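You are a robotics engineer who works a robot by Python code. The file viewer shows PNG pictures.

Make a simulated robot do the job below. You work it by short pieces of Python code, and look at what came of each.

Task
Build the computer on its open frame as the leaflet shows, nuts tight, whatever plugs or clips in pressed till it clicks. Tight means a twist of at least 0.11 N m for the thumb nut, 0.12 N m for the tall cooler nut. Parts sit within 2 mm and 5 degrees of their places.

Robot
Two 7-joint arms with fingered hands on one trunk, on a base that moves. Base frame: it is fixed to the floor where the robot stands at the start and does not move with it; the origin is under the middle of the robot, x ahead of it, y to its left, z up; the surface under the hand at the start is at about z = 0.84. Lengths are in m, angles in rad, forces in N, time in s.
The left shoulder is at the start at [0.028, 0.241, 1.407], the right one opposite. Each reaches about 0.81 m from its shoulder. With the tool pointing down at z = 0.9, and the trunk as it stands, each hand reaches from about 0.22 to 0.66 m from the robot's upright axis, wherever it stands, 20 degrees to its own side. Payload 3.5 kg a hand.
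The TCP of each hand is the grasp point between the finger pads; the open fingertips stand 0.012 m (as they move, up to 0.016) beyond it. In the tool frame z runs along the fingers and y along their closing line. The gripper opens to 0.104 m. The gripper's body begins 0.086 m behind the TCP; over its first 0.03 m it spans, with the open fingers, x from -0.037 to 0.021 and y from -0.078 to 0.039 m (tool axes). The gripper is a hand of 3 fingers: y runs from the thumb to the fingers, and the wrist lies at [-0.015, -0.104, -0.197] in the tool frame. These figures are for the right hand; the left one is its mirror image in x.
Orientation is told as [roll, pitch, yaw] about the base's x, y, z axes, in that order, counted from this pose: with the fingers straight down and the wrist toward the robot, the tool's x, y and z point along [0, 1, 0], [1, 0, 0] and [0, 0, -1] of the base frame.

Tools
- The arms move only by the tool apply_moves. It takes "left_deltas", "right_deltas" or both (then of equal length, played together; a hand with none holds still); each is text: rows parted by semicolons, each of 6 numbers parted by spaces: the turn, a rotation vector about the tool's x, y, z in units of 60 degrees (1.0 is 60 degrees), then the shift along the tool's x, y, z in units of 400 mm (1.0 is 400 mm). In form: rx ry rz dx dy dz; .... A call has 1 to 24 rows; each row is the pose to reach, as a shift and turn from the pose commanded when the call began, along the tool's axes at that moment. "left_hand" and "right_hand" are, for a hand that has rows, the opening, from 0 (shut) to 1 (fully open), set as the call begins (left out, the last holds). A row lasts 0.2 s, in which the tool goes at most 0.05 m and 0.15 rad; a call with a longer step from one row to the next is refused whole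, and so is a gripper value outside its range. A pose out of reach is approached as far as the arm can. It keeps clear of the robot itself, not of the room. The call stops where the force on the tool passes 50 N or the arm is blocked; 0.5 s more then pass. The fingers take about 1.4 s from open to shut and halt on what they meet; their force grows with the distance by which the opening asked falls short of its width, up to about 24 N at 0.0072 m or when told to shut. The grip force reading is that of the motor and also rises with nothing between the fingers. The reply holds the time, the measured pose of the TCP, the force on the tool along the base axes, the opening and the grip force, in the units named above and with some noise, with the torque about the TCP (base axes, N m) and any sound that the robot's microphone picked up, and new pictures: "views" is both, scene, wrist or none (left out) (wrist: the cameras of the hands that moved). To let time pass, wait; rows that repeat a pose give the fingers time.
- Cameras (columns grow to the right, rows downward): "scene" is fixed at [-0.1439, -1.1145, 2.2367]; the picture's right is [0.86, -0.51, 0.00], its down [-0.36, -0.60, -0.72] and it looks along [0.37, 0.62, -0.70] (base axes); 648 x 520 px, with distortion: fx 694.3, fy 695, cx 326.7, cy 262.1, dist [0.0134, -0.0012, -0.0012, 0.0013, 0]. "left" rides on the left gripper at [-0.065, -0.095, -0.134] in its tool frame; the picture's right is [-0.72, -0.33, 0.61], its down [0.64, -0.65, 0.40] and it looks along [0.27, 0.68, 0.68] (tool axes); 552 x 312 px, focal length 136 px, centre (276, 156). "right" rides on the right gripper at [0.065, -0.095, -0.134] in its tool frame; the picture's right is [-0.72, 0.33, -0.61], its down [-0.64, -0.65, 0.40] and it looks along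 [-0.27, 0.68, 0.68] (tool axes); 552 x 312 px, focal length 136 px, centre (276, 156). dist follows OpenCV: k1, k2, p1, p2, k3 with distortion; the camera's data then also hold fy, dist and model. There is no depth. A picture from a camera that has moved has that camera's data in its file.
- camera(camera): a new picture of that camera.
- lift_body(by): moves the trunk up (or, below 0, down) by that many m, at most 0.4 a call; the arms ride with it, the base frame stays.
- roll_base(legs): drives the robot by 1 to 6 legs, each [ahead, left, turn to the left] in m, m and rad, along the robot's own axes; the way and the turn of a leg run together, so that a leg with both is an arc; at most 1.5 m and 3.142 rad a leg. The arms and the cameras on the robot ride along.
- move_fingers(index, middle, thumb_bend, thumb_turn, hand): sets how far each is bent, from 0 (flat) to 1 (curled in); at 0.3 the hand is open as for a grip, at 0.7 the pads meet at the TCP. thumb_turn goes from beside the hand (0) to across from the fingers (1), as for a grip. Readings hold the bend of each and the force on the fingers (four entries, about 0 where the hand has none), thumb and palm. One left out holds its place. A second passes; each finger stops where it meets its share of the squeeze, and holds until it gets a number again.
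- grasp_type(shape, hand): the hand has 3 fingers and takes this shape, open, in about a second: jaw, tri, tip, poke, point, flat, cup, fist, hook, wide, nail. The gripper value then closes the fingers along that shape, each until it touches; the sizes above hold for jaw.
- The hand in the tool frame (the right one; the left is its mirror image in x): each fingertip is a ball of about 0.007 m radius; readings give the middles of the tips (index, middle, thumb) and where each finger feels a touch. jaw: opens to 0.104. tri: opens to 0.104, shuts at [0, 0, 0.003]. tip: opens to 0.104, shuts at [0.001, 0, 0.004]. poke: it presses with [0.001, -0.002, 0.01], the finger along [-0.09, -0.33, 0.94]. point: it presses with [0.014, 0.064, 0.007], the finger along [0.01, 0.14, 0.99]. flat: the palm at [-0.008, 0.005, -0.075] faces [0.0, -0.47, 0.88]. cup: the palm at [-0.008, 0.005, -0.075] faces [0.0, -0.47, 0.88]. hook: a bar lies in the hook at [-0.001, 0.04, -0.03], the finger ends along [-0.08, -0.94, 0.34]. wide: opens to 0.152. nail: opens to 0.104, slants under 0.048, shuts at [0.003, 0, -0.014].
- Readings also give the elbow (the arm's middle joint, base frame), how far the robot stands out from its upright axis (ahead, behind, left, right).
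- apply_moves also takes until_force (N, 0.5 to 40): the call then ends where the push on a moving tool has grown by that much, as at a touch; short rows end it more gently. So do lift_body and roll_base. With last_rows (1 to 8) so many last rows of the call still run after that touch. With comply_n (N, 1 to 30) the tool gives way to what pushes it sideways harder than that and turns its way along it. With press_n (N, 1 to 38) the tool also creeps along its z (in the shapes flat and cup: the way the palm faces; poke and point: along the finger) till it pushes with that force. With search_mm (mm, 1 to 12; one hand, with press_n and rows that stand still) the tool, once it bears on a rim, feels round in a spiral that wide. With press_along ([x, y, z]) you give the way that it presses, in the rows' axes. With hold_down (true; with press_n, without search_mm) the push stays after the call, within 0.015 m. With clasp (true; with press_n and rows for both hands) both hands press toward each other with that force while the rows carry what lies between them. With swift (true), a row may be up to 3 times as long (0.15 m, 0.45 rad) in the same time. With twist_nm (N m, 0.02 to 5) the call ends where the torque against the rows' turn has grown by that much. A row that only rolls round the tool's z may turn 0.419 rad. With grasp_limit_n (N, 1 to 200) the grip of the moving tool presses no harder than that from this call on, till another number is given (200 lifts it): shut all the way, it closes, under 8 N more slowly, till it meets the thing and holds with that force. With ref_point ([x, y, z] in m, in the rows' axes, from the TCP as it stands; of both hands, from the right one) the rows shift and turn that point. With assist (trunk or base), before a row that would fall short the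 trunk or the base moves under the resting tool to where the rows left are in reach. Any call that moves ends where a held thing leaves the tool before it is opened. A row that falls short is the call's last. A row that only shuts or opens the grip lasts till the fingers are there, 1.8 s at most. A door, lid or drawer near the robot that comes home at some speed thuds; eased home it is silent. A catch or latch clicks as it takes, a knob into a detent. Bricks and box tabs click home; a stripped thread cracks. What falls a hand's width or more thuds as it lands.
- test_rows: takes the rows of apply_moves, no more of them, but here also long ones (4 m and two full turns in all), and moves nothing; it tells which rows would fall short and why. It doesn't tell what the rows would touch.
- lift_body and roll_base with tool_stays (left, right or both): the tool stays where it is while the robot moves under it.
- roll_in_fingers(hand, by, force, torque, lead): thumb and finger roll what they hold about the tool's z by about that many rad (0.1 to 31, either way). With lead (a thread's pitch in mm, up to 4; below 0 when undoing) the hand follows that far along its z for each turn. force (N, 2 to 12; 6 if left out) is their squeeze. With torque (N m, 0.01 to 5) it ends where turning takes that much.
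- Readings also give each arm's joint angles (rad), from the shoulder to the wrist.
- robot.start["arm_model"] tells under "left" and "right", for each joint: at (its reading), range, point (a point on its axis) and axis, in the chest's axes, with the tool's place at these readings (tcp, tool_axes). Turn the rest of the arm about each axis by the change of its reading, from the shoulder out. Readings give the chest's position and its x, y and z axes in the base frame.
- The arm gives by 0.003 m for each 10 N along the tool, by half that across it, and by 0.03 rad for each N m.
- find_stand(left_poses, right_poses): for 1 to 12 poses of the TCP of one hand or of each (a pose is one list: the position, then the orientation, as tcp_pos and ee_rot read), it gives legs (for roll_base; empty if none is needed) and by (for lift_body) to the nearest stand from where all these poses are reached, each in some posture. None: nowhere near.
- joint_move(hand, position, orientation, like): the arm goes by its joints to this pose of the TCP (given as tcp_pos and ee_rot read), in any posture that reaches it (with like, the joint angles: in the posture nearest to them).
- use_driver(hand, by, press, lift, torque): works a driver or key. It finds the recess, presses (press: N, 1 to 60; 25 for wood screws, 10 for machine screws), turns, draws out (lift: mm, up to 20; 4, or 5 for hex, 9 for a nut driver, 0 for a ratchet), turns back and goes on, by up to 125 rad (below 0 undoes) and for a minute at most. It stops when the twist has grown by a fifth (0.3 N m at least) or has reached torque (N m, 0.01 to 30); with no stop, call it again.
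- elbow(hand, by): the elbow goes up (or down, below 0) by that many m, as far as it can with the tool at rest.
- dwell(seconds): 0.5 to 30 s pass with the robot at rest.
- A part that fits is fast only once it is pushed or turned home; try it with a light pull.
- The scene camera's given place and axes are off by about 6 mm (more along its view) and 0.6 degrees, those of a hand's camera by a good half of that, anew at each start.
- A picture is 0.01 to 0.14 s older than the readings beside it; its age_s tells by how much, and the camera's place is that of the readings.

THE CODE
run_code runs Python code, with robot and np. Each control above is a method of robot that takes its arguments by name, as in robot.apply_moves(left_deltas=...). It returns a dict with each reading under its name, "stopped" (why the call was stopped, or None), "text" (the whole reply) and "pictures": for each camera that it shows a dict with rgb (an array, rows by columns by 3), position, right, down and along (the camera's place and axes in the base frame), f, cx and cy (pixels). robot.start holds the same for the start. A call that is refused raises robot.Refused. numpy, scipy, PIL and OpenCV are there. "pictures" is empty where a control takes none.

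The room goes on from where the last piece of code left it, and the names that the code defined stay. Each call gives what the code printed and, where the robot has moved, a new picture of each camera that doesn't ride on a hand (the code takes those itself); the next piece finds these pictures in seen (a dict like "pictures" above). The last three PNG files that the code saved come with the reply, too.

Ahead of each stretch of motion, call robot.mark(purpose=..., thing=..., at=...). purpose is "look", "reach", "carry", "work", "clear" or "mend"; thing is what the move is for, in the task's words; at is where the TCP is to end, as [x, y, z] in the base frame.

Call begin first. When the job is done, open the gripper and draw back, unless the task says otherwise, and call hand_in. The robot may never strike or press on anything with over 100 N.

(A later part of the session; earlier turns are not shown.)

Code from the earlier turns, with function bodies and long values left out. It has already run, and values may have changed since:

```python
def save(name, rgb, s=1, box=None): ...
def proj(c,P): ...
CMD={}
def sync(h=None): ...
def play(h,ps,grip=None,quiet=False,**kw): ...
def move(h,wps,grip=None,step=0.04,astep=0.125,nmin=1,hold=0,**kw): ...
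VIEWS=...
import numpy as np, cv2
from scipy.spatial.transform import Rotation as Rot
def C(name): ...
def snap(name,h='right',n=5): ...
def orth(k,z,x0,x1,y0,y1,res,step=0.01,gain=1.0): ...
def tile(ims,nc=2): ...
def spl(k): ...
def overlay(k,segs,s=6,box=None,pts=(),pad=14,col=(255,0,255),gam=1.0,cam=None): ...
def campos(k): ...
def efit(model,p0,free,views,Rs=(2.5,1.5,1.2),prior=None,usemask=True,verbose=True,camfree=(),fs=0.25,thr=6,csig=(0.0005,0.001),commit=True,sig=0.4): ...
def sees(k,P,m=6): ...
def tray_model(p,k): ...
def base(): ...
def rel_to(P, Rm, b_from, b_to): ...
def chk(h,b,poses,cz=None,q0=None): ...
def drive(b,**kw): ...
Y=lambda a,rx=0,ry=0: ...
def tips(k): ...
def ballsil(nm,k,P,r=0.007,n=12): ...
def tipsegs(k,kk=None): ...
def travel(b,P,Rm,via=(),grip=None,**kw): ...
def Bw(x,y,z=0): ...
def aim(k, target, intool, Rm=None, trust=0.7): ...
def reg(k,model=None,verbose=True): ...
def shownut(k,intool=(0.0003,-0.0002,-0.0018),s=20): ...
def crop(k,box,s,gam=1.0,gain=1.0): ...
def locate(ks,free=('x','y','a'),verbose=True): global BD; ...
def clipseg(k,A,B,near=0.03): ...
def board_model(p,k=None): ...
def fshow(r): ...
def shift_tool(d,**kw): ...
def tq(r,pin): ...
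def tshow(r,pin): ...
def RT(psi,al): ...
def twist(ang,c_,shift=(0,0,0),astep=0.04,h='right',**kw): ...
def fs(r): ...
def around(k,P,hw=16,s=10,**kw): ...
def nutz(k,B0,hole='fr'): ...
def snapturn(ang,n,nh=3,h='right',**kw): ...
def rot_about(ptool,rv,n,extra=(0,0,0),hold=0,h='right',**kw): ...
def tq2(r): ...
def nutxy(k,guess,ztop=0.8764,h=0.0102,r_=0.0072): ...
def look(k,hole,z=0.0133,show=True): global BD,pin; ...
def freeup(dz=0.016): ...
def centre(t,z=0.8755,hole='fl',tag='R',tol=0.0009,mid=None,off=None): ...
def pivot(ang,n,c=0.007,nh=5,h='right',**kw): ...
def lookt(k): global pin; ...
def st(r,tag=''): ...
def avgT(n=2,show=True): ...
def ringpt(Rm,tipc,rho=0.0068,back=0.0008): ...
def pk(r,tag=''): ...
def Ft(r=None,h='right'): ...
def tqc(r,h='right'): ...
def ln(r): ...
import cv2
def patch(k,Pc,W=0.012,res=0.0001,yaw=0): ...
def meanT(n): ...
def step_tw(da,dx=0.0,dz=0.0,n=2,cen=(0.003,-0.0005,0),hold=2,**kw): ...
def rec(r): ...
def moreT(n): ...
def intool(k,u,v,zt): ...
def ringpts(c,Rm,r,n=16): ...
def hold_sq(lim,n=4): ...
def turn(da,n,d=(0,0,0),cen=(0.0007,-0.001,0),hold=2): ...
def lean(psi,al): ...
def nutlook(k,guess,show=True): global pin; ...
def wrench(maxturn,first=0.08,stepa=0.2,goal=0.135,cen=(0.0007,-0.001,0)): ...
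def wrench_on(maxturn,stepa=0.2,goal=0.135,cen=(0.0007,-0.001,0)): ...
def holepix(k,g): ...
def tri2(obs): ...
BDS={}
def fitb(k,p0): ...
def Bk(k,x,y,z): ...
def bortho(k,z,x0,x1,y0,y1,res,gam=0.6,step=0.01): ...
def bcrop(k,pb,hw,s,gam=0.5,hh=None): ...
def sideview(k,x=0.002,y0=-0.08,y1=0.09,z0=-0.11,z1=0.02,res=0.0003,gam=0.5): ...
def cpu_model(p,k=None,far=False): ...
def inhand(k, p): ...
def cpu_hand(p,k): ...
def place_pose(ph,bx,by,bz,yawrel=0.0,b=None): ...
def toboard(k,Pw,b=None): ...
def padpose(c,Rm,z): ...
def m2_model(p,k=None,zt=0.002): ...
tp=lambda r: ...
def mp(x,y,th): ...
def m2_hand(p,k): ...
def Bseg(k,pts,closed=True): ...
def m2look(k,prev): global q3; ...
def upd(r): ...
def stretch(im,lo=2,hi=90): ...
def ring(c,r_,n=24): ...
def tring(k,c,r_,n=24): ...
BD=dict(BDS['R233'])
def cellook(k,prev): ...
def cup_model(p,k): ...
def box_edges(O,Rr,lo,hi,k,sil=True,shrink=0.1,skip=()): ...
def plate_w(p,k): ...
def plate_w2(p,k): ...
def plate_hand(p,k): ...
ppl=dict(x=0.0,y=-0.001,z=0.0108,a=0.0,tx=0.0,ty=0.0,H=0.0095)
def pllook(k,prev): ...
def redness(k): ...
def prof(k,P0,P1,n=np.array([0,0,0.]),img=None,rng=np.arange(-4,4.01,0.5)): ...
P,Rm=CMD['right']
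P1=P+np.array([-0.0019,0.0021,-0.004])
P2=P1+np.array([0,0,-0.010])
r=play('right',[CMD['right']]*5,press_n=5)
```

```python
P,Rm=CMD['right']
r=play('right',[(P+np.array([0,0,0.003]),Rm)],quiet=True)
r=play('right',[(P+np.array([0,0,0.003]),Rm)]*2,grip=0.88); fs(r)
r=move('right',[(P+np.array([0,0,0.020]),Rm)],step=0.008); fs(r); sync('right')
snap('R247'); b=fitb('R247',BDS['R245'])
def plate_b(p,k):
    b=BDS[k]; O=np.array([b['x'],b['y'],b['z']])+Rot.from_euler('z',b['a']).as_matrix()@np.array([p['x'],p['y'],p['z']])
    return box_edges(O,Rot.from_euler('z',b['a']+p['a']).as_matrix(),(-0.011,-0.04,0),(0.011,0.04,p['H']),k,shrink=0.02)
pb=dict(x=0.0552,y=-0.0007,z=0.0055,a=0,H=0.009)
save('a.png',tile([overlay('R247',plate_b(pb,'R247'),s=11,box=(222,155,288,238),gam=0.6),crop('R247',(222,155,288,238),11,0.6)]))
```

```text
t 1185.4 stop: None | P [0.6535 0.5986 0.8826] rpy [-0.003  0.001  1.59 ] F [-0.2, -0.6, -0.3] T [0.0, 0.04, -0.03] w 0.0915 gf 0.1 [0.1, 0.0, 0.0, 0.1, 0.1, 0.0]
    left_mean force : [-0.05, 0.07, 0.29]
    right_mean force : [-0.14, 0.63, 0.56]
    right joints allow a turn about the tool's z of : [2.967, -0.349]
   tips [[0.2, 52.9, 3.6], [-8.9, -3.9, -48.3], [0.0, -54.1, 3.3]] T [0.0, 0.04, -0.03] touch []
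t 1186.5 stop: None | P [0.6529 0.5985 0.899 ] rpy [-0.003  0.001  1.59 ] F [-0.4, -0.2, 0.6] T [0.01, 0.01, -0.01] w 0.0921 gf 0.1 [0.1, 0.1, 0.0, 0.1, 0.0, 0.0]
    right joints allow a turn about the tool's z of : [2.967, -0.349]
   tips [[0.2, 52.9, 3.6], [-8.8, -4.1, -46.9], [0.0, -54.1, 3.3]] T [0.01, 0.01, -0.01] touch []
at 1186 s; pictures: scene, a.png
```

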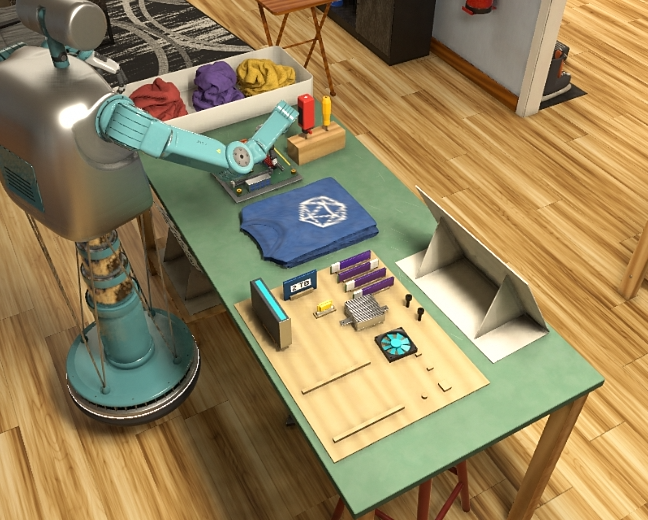

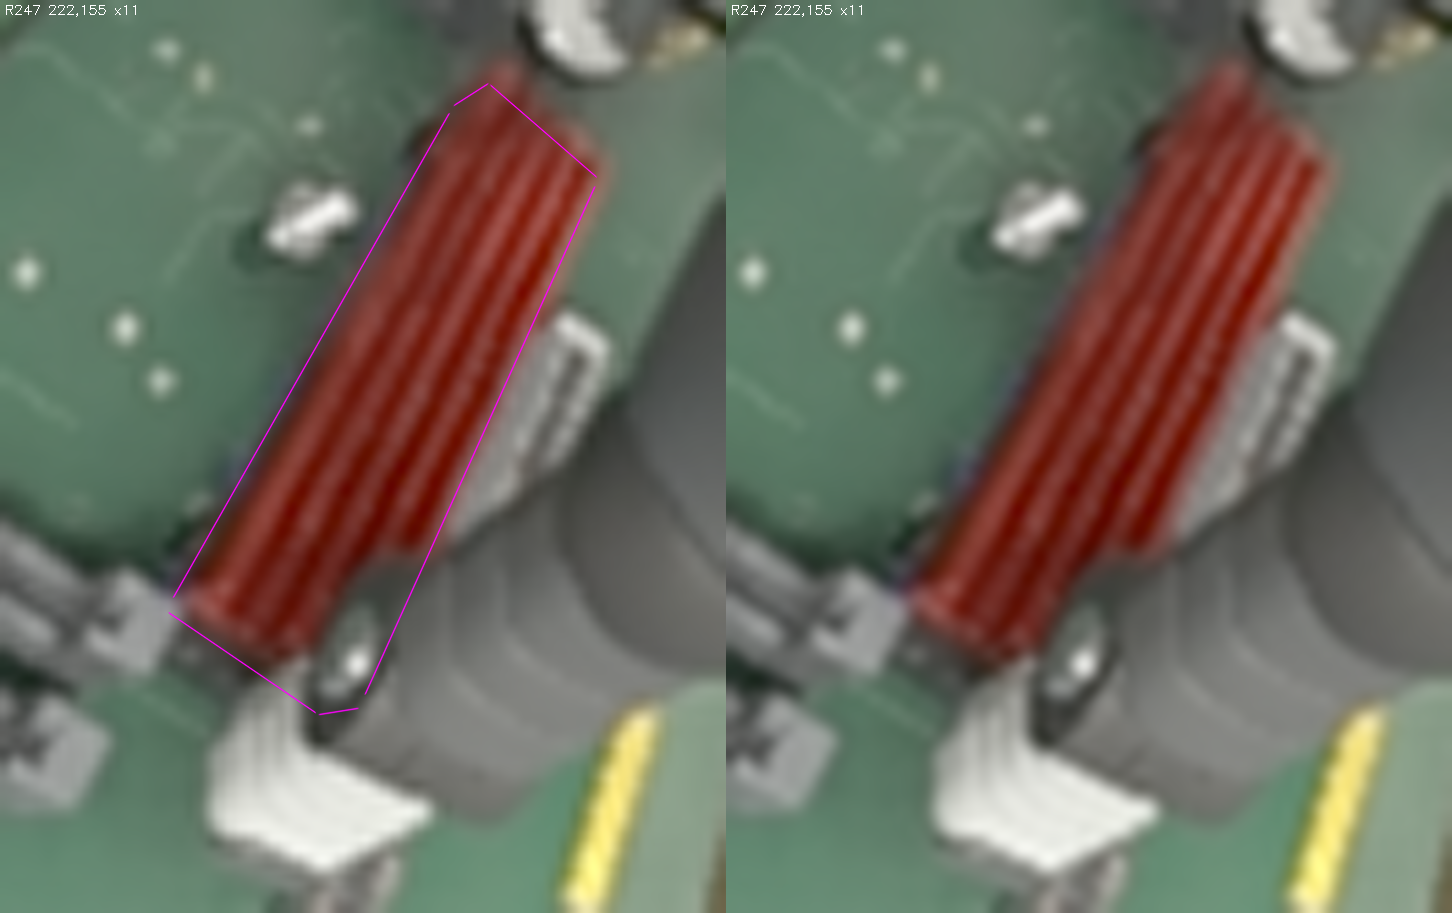

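```python
P,Rm=CMD['right']; b=BDS['R247']; BD.update({k:b[k] for k in 'xya'})
Pc=Bw(0.0552,0.001,0)
r=move('right',[(np.array([*Pc[:2],0.897]),Rm)],grip=0.25,nmin=5); fs(r)
r=move('right',[(np.array([*Pc[:2],0.884]),Rm)],step=0.002,until_force=3.5); fs(r)
r=play('right',[CMD['right']]*5,press_n=10); fs(r)
```

```text
t 1189.2 stop: None | P [0.6534 0.6021 0.8966] rpy [-0.001  0.001  1.59 ] F [-0.3, 0.2, 0.0] T [-0.01, -0.04, 0.01] w 0.0277 gf 0.1 [0.0, 0.0, 0.1, 0.0, 0.0, 0.1]
    right joints allow a turn about the tool's z of : [2.967, -0.349]
   tips [[0.1, 20.5, 3.8], [-8.8, -4.1, -46.9], [0.5, -21.3, 3.1]] T [-0.01, -0.04, 0.01] touch []
t 1190.7 stop: stopped in row 5 (right hand): the force on the tool changed by as much as was asked; the commanded pose now lies on the row's line, as far along as the tool got | P [0.654  0.6035 0.8926] rpy [-0.003  0.001  1.59 ] F [1.1, 0.4, 0.1] T [0.02, 0.04, 0.01] w 0.0277 gf 0.0 [0.0, 0.0, 0.1, 0.0, 0.0, 0.0]
    right joints allow a turn about the tool's z of : [2.967, -0.349]
    stopped in row 5 (right hand) : the force on the tool changed by as much as was asked; the commanded pose now lies on the row's line, as far along as the tool got
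   tips [[0.1, 20.5, 3.8], [-8.8, -4.1, -46.9], [0.5, -21.3, 3.1]] T [0.02, 0.04, 0.01] touch []
   *** heard: snap
t 1192.2 stop: None | P [0.6546 0.6045 0.8897] rpy [-0.005  0.003  1.588] F [-0.7, -2.4, 9.2] T [-0.15, 0.04, -0.01] w 0.0248 gf 0.1 [3.1, 0.0, 0.1, 0.0, 6.6, 0.1]
    left_mean force : [-0.22, 0.19, 0.18]
    right_mean force : [-0.72, -1.8, 8.21]
    right_touch : [[0.0043, 0.0185, 0.0123], None, [0.0037, -0.022, 0.0126]]
    right joints allow a turn about the tool's z of : [2.793, -0.349]
    heard : snap
   tips [[1.0, 17.0, 3.1], [-8.7, -4.6, -48.3], [0.1, -20.2, 3.6]] T [-0.15, 0.04, -0.01] touch [[4.3, 18.5, 12.3], None, [3.7, -22.0, 12.6]]
at 1192 s; pictures: scene
```

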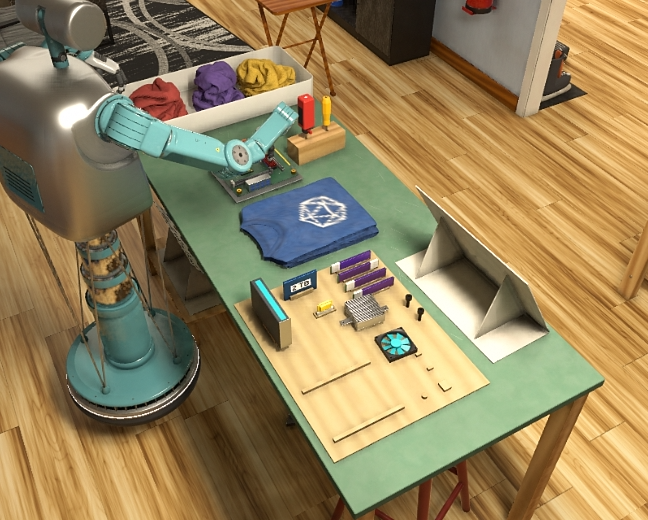

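```python
robot.mark(purpose='clear',thing='M.2 cooling plate',at=[0.62,0.58,0.94])
P,Rm=CMD['right']
r=move('right',[(P+np.array([0,0,0.02]),Rm),(P+np.array([-0.03,-0.01,0.055]),Rm)],step=0.025); sync('right')
snap('R248'); b=fitb('R248',BDS['R243']); BD.update({k:b[k] for k in 'xya'}); print({n:round(float(b[n]),4) for n in 'xyza'})
save('a.png',bortho('R248',0.007,-0.115,0.055,-0.075,-0.03,0.000125,gam=0.7,step=0.005).transpose(1,0,2)[::-1].copy())
save('b.png',crop('R248',(20,90,300,290),5,0.7))
save('c.png',crop('R209',(160,100,300,290),6,0.7))
```

```text
t 1193.3 stop: None | P [0.6242 0.593  0.9397] rpy [-0.005  0.001  1.588] F [-0.3, 0.1, -0.9] T [0.01, 0.0, 0.0] w 0.0265 gf 0.1 [0.1, 0.1, 0.0, 0.1, 0.0, 0.0]
    right joints allow a turn about the tool's z of : [3.491, -0.873]
{'x': 0.5996, 'y': 0.5995, 'z': 0.8632, 'a': 0.0195}
at 1193 s; pictures: scene, a.png, b.png, c.png
```

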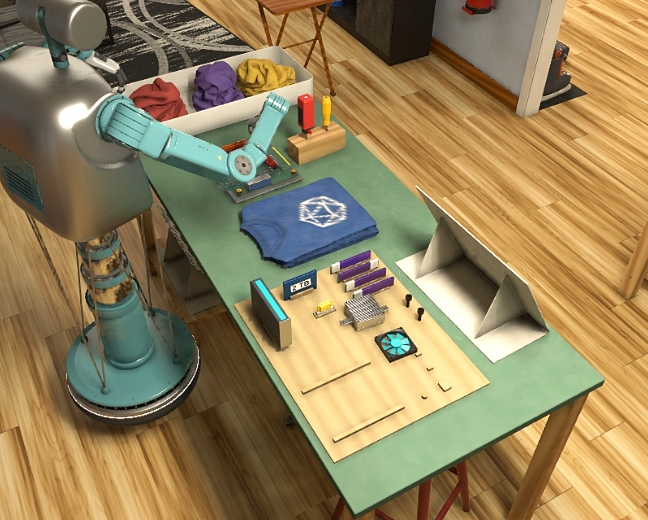

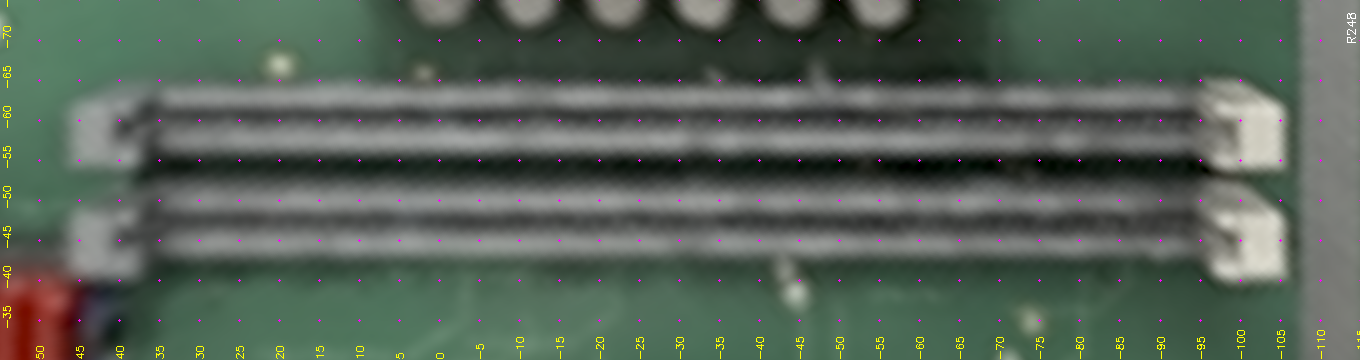

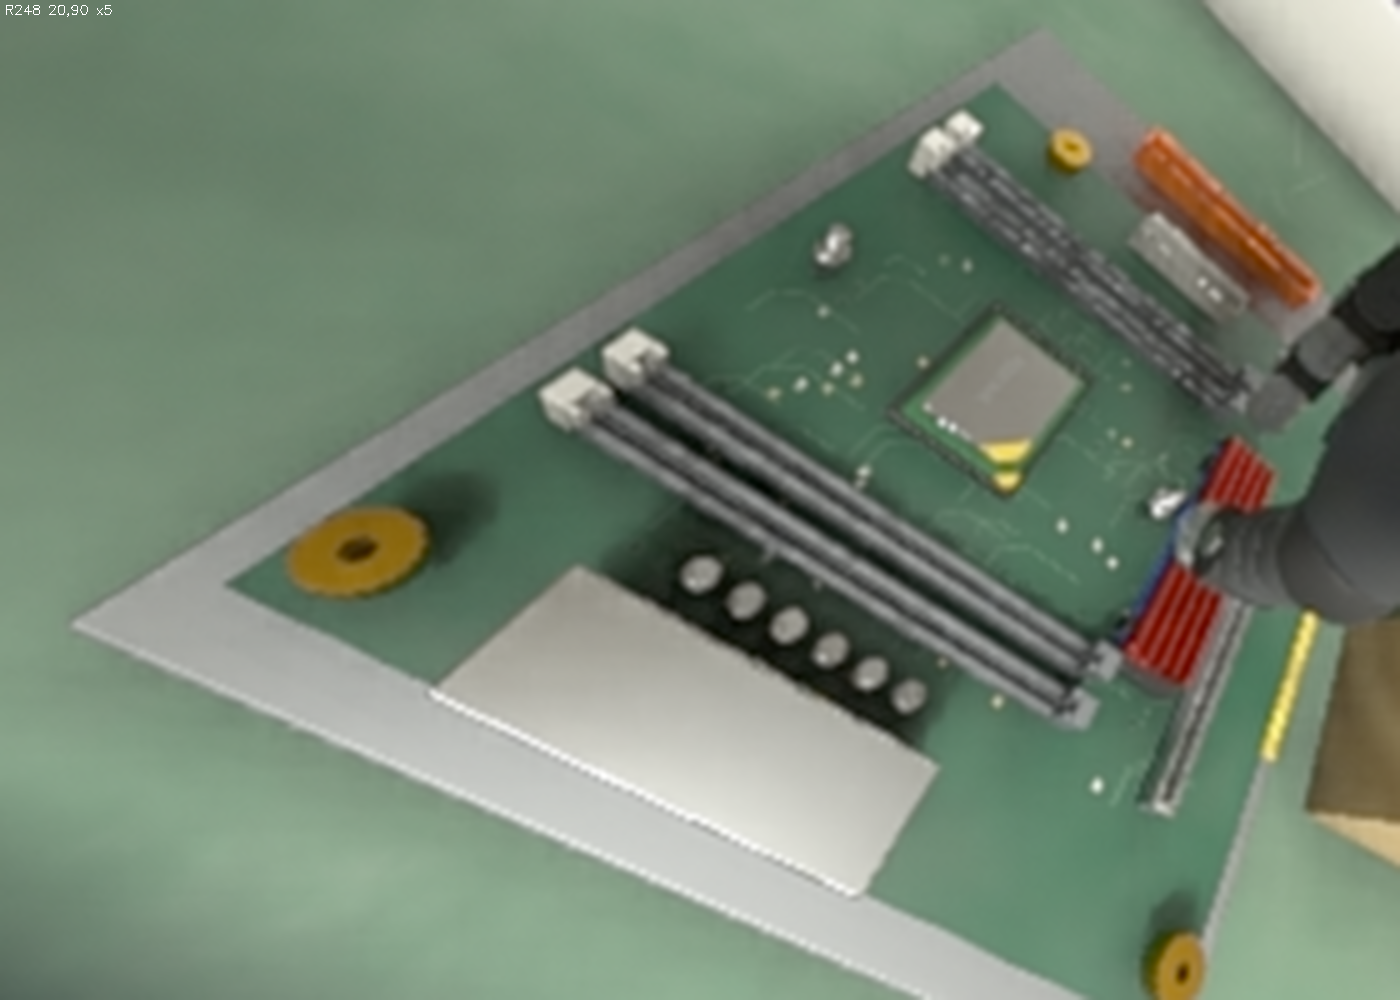

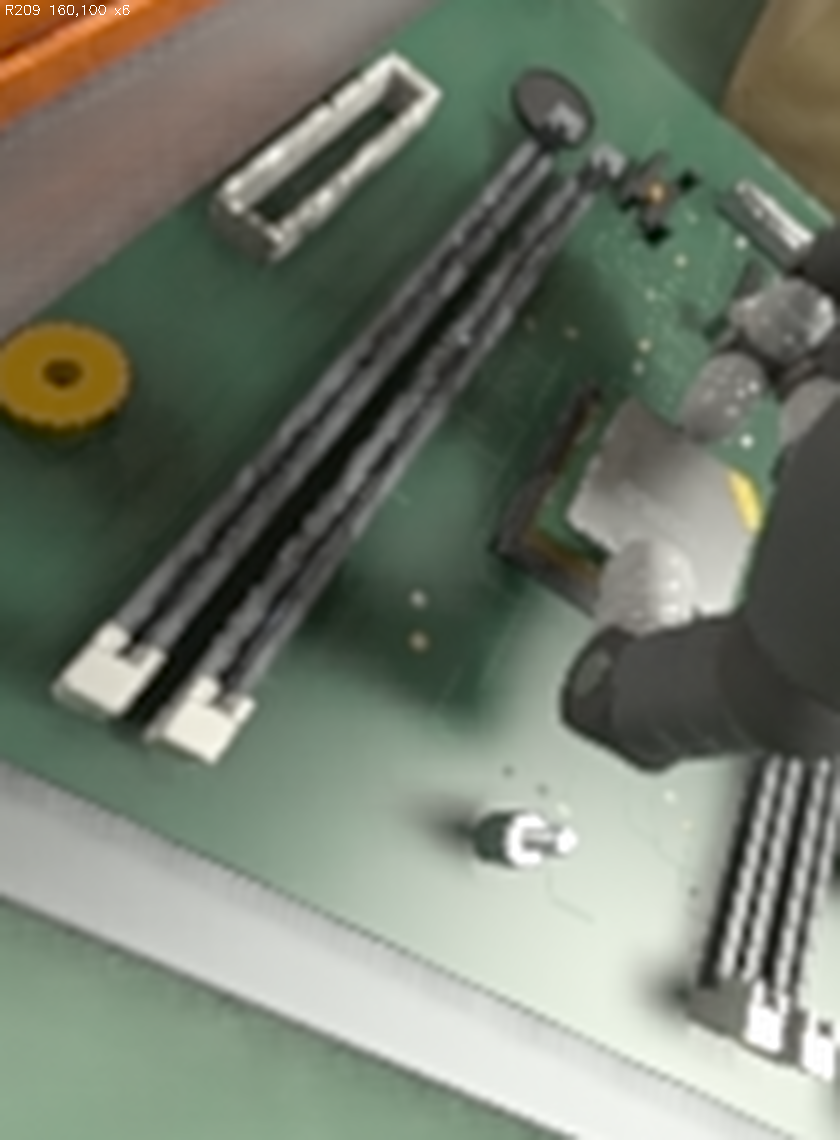

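```python
def bprof(k,z,xr,yr,res=0.0001):
    cc=C(k); b=BDS[k]; xs=np.arange(xr[0],xr[1],0.001); ys=np.arange(yr[0],yr[1],res); X,Yy=np.meshgrid(xs,ys,indexing='ij')
    Pw=np.array([b['x'],b['y'],b['z']])+np.stack([X,Yy,np.full_like(X,z)],-1).reshape(-1,3)@Rot.from_euler('z',b['a']).as_matrix().T
    u=np.array(proj(cc,Pw)).reshape(*X.shape,2).astype(np.float32); im=cv2.remap(np.asarray(cc['rgb'],np.float32).mean(2),u[...,0],u[...,1],cv2.INTER_CUBIC)
    return ys,im.mean(0)
from scipy.signal import find_peaks
for k in ['R248','R243','R222','R223','R233','R234','R208','R209','R212']:
    cp=toboard(k,campos(k)); 
    out=[]
    for yr in [(-0.068,-0.038),(0.047,0.077)]:
        ys,p=bprof(k,0.007,(-0.09,-0.06),yr); pk_,_=find_peaks(p,prominence=4); out.append((ys[pk_]*1e3).round(1).tolist())
    print(k,(cp*1e3).round(0),out)
```

```text
R248 [ -40. -101.  214.] [[-62.7, -57.4, -49.7, -44.3], [52.5, 57.7, 65.5, 71.1]]
R243 [-12. -96. 209.] [[-62.7, -57.3, -49.7, -44.3], [52.8, 58.2, 66.1, 71.3]]
R222 [-14. -92. 218.] [[-62.8, -57.4, -49.8, -44.4], [52.5, 57.9, 65.5, 71.2]]
R223 [ 12. -93. 171.] [[-62.8, -57.3, -49.8, -44.3], [52.5, 57.8, 65.8, 70.8]]
R233 [-10. -45. 212.] [[-62.3, -60.3, -56.9, -49.3, -43.8], [52.9, 58.4, 66.1, 71.3]]
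R234 [  1. -26. 168.] [[-49.3, -47.4, -43.7], [52.9, 58.3, 66.0, 71.4]]
R208 [-130.   61.  207.] [[-63.2, -57.0, -49.5, -44.1], [52.4, 57.7, 65.3, 70.6]]
R209 [-116.   70.  147.] [[-64.0, -58.1, -50.5, -45.0], [52.2, 57.6, 65.3, 70.6]]
R212 [-117.   45.  181.] [[-64.5, -58.0, -50.4, -45.0], [52.0, 57.5, 65.2, 70.6]]
at 1193 s; pictures: none, as the robot has not moved
```

```python
def vplane(k,y,x0,x1,z0,z1,res,gam=0.7,step=0.01):
    cc=C(k); xs=np.arange(x0,x1,res); zs=np.arange(z1,z0,-res); Z,X=np.meshgrid(zs,xs,indexing='ij')
    u=np.array(proj(cc,np.stack([X,np.full_like(X,y),Z],-1).reshape(-1,3))).reshape(*X.shape,2).astype(np.float32); im=cv2.remap(np.asarray(cc['rgb'],np.float32),u[...,0],u[...,1],cv2.INTER_CUBIC)
    im=(np.clip(im/255,0,1)**gam*255).astype(np.uint8).copy()
    for x in np.arange(np.ceil(x0/step)*step,x1,step):
        j=int((x-x0)/res); cv2.putText(im,'%d'%round(x*1e3),(j-10,10),0,0.35,(255,255,0),1)
        for z in np.arange(np.ceil(z0/step)*step,z1,step): cv2.circle(im,(j,int((z1-z)/res)),1,(255,0,255),-1)
    for z in np.arange(np.ceil(z0/step)*step,z1,step): cv2.putText(im,'%d'%round(z*1e3),(0,int((z1-z)/res)+4),0,0.35,(255,255,0),1)
    cv2.putText(im,k,(im.shape[1]-45,im.shape[0]-5),0,0.4,(255,255,255),1); return im
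def around_pt(k,Pw,half,s,gam=0.7):
    u=proj(C(k),np.array([Pw]))[0]; return crop(k,(max(0,int(u[0]-half)),max(0,int(u[1]-half)),min(552,int(u[0]+half)),min(312,int(u[1]+half))),s,gam)
save('a.png',tile([around_pt(k,[0.64,0.0,0.865],55,6) for k in ['R213','R229','R207','R221']],2))
```

```text
at 1193 s; pictures: a.png
```

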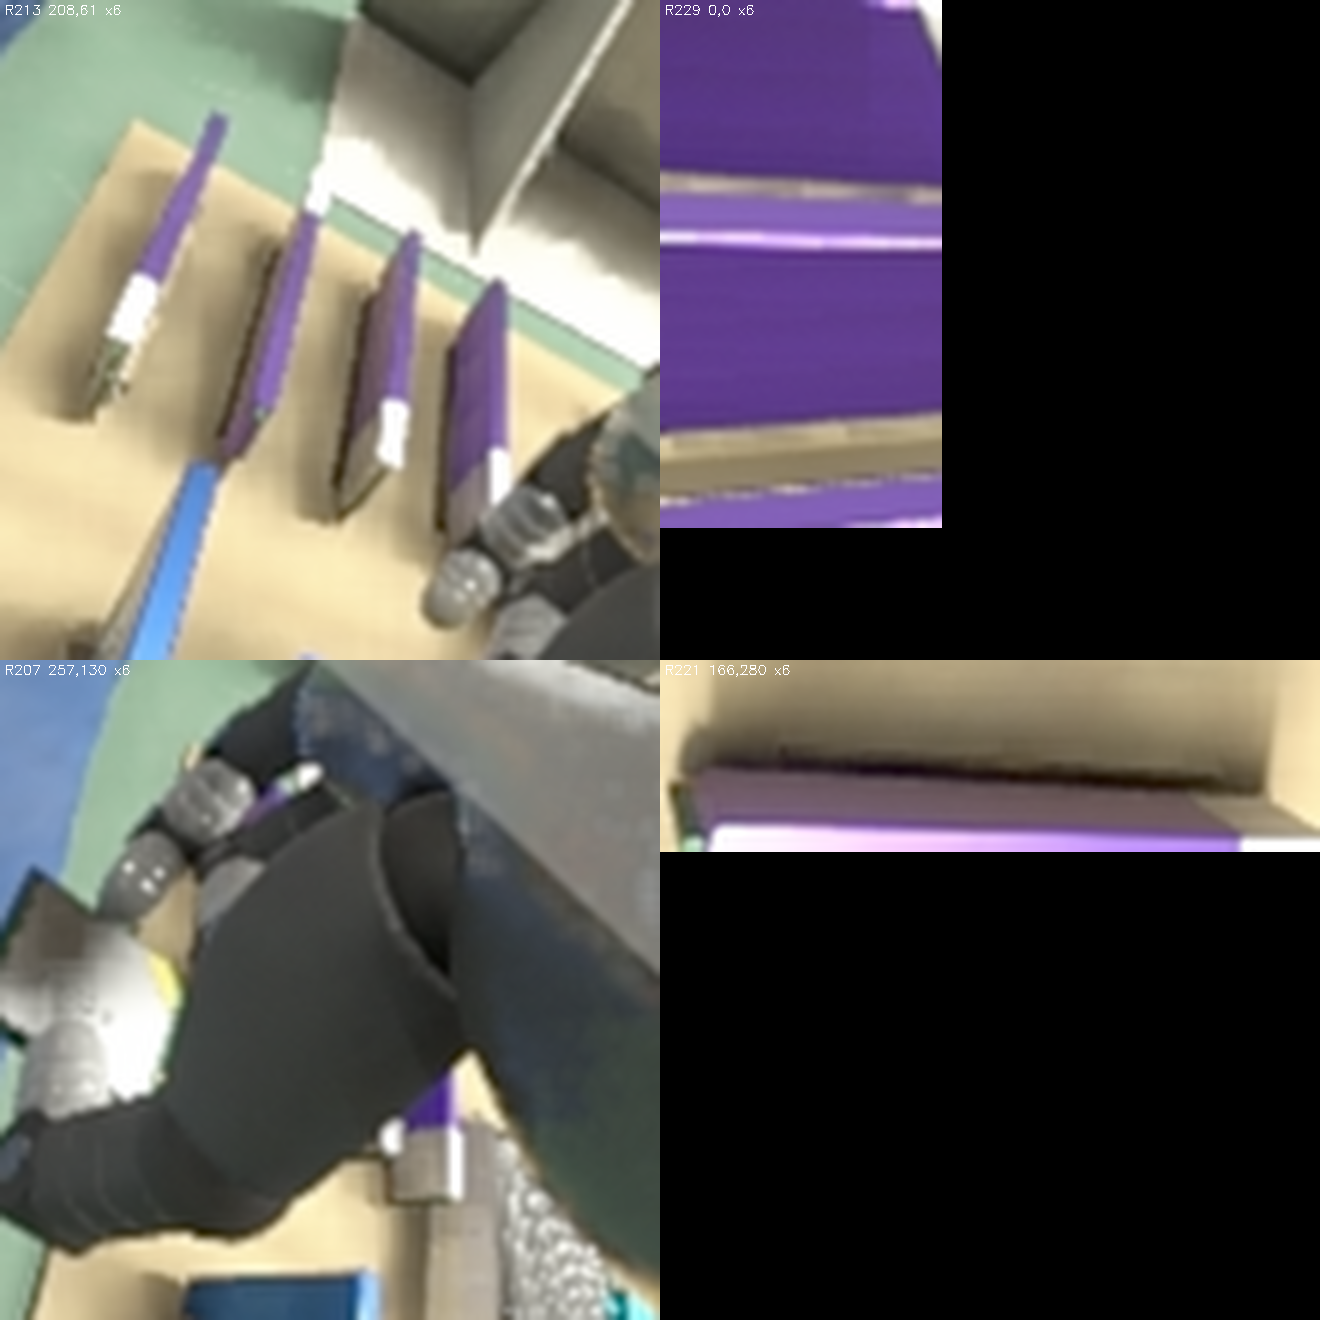

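```python
save('a.png',crop('R229',(0,0,200,160),6,0.7))
save('b.png',tile([vplane('R229',-0.0565,0.56,0.73,0.84,0.895,0.00015),vplane('R189',0.0565,0.56,0.73,0.84,0.895,0.00015),vplane('R221',0.0635,0.56,0.73,0.84,0.895,0.00015)],1))
print(campos('R229'),campos('R221'),campos('R189'))
```

```text
[ 0.5985 -0.1914  1.0312] [0.531  0.0742 1.0811] [ 0.3332 -0.1122  1.0074]
at 1193 s; pictures: a.png, b.png
```

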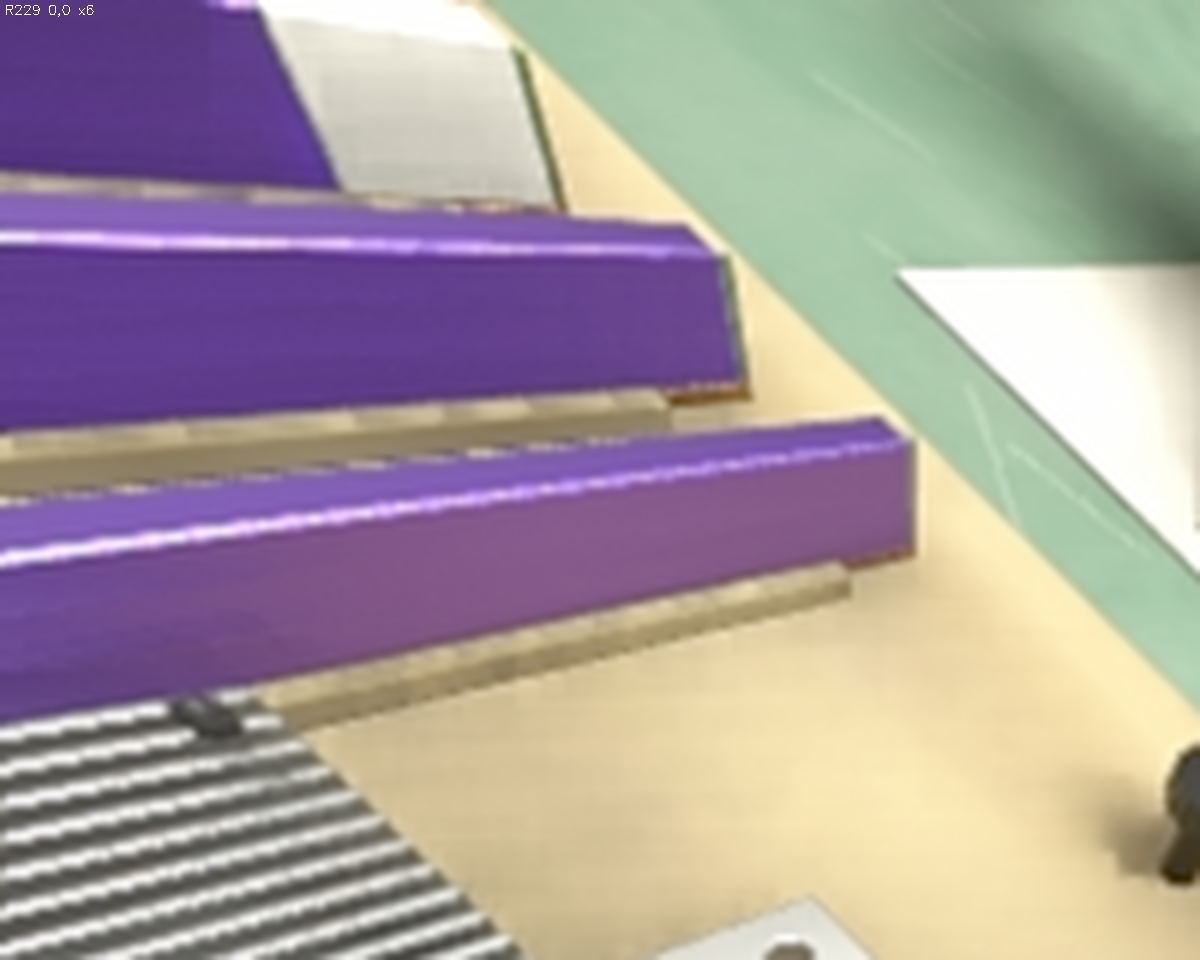

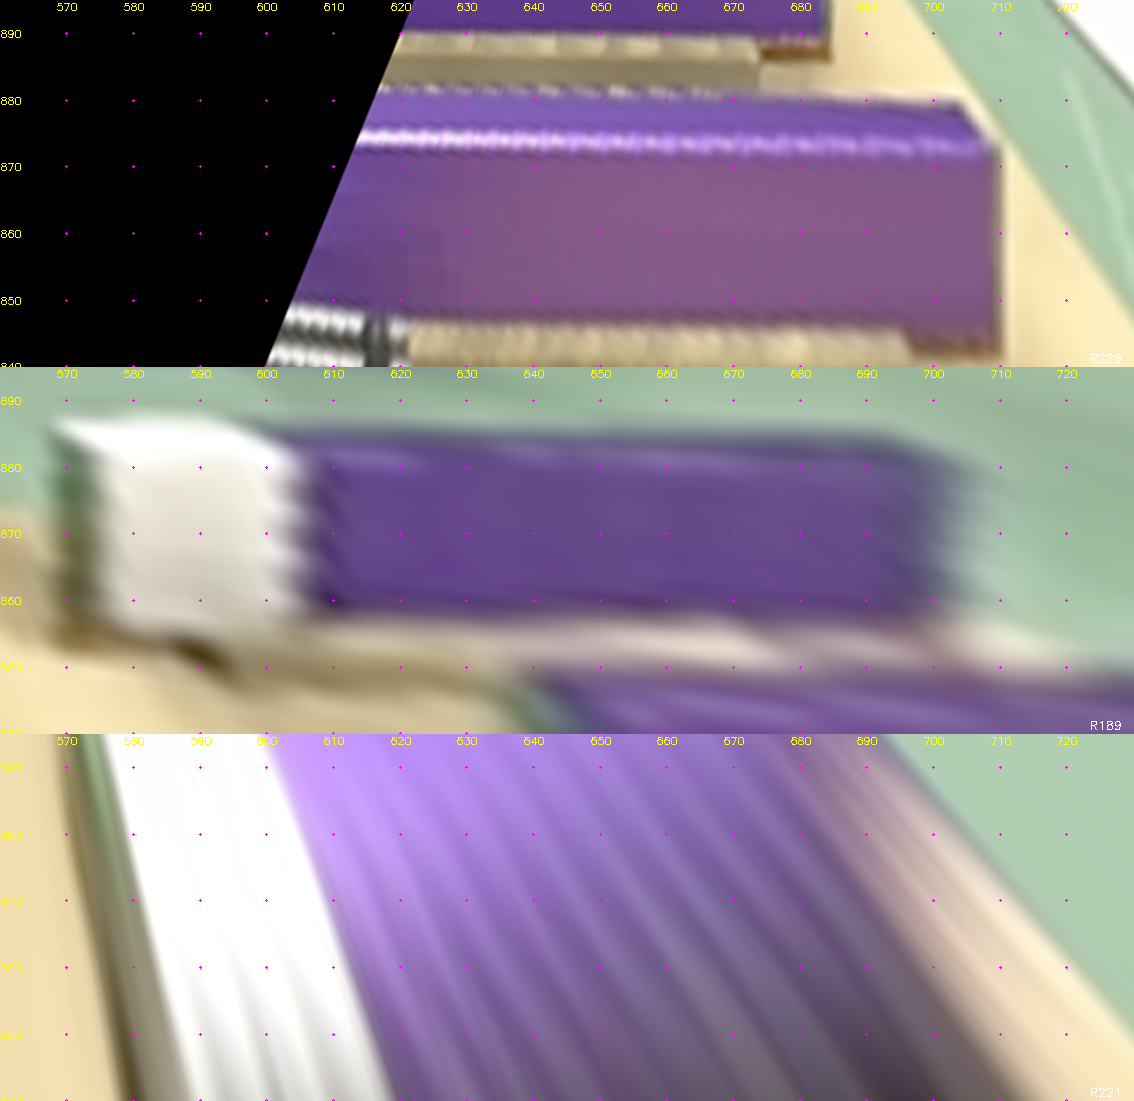

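```python
save('a.png',tile([orth(k,0.881,0.56,0.73,-0.085,0.085,0.00025,0.01) for k in ['R213','R214']],2))
```

```text
at 1193 s; pictures: a.png
```

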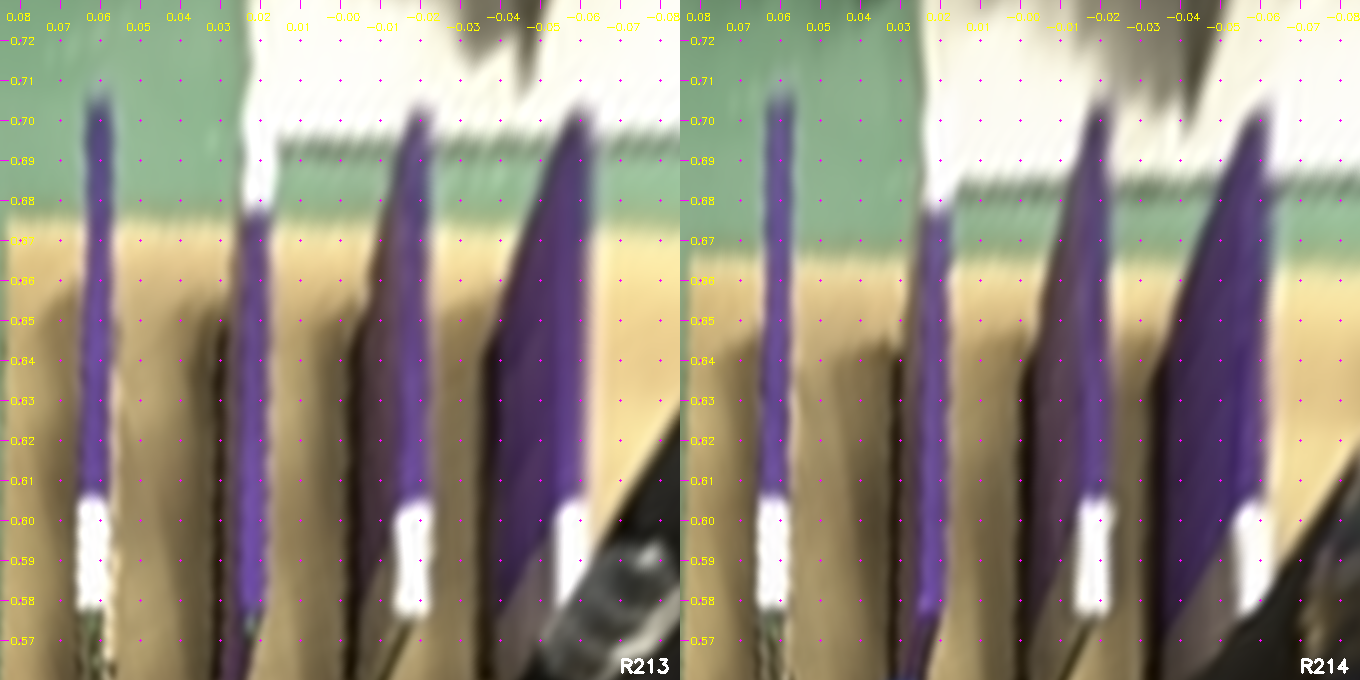

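```python
def ram_w(p,k):
    out={}; Rr=Rot.from_euler('z',p['a']).as_matrix()
    for i in range(4):
        O=np.array([p['x'],p['y'],0])+Rr@np.array([0,(1.5-i)*p['d'],0])
        e=box_edges(O,Rr,(-p['L']/2,-p['t']/2,p['zb']),(p['L']/2,p['t']/2,p['zt']),k,shrink=0.04)
        for n,s in e.items():
            if n[0]=='x' and n[2]=='0': continue
            if n[0]=='x':   # purple part only
                a,b=s; s=(a+(b-a)*0.22,b) if i!=1 else (a,b-(b-a)*0.22)
            if n[0]=='y' and n[2]=='0': continue
            if n[0]=='z': continue
            c_=clipseg(k,*s)
            if c_ is not None: out['%d%s'%(i,n)]=c_
    return out
pr=dict(x=0.641,y=0.001,a=-0.015,d=0.04,L=0.128,t=0.007,zt=0.881,zb=0.853)
pr=efit(ram_w,pr,['x','y','a','t','zt','L'],['R213','R214','R229','R189'],Rs=(2.5,1.5,1.2),verbose=2,camfree=['R213','R214','R229','R189'],commit=False,prior={'L':(0.128,0.001),'x':(0.641,0.001)})
save('a.png',vplane('R229',-0.059-0.0035-0.001,0.60,0.72,0.84,0.89,0.0001))
```

```text
n 263 med px 0.121 x=0.6409(0.5) y=0.0009(0.3) a=-0.0190(1.8) t=0.0068(0.2) zt=0.8804(0.3) L=0.1279(0.8)
  cams {'R213': ([0.1, -0.1, 0.1], [-0.1, -0.2, -0.2]), 'R214': ([-0.0, 0.0, -0.1], [-0.1, 0.0, -0.2]), 'R229': ([0.0, -0.2, -0.0], [-0.0, -0.3, 0.3]), 'R189': ([0.0, 0.3, -0.0], [-0.0, 0.1, 0.3])}
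[('R213', '0x11', 13, -0.04), ('R213', '0y11', 2, 0.01), ('R213', '1x01', 15, -0.0), ('R213', '1y11', 1, 0.15), ('R213', '2x01', 13, -0.07), ('R213', '2y11', 2, -0.13), ('R213', '3x01', 9, 0.01), ('R213', '3y11', 2, -0.07), ('R214', '0x11', 13, -0.02), ('R214', '0y11', 2, 0.1), ('R214', '1x01', 14, -0.01), ('R214', '1y11', 2, 0.75), ('R214', '2x01', 13, 0.0), ('R214', '2y11', 2, -0.0), ('R214', '3x01', 11, -0.04), ('R214', '3y11', 2, -0.14), ('R229', '1y11', 3, 0.38), ('R229', '2x11', 38, 0.01), ('R229', '2y11', 3, -0.18), ('R229', '3x11', 53, -0.02), ('R229', '3y11', 3, 0.01), ('R189', '0x11', 11, -0.12), ('R189', '0y11', 2, -0.02), ('R189', '1x11', 11, 0.07), ('R189', '1y11', 2, 0.43), ('R189', '2x11', 9, 0.02), ('R189', '2y11', 2, -0.07), ('R189', '3x11', 8, 0.07), ('R189', '3y11', 2, 0.09)]
at 1193 s; pictures: a.png
```

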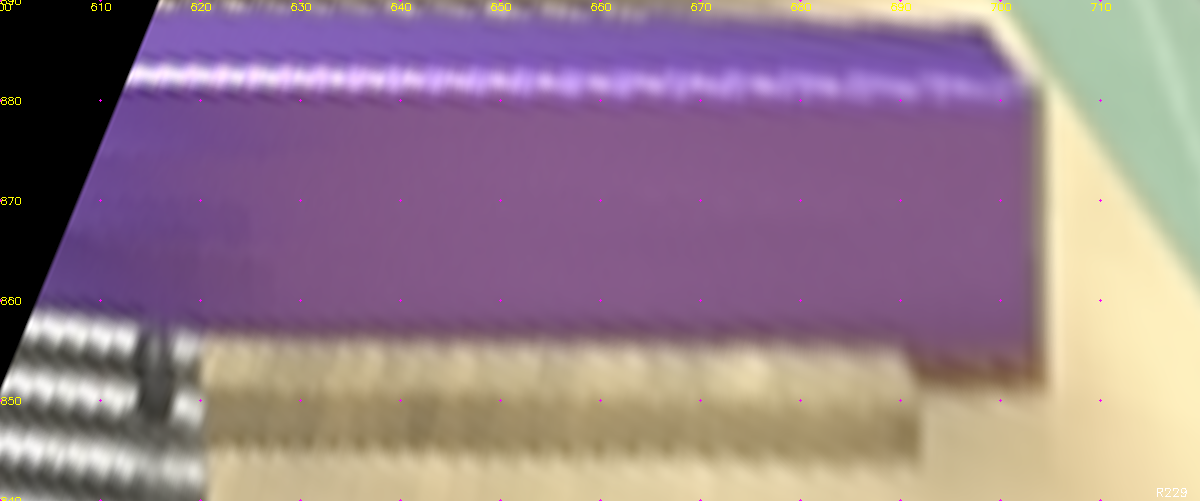

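```python
ims=[bortho(k,0.014,-0.110,-0.088,0.046,0.077,0.00007,gam=1.0,step=0.005) for k in ['R209','R212','R208']]+[bortho(k,0.014,-0.110,-0.088,-0.069,-0.038,0.00007,gam=1.0,step=0.005) for k in ['R248','R222','R223']]
ims+=[bortho(k,0.014,0.028,0.050,-0.069,-0.038,0.00007,gam=0.8,step=0.005) for k in ['R234','R247','R248']]
save('a.png',tile(ims,3))
```

```text
at 1193 s; pictures: a.png
```

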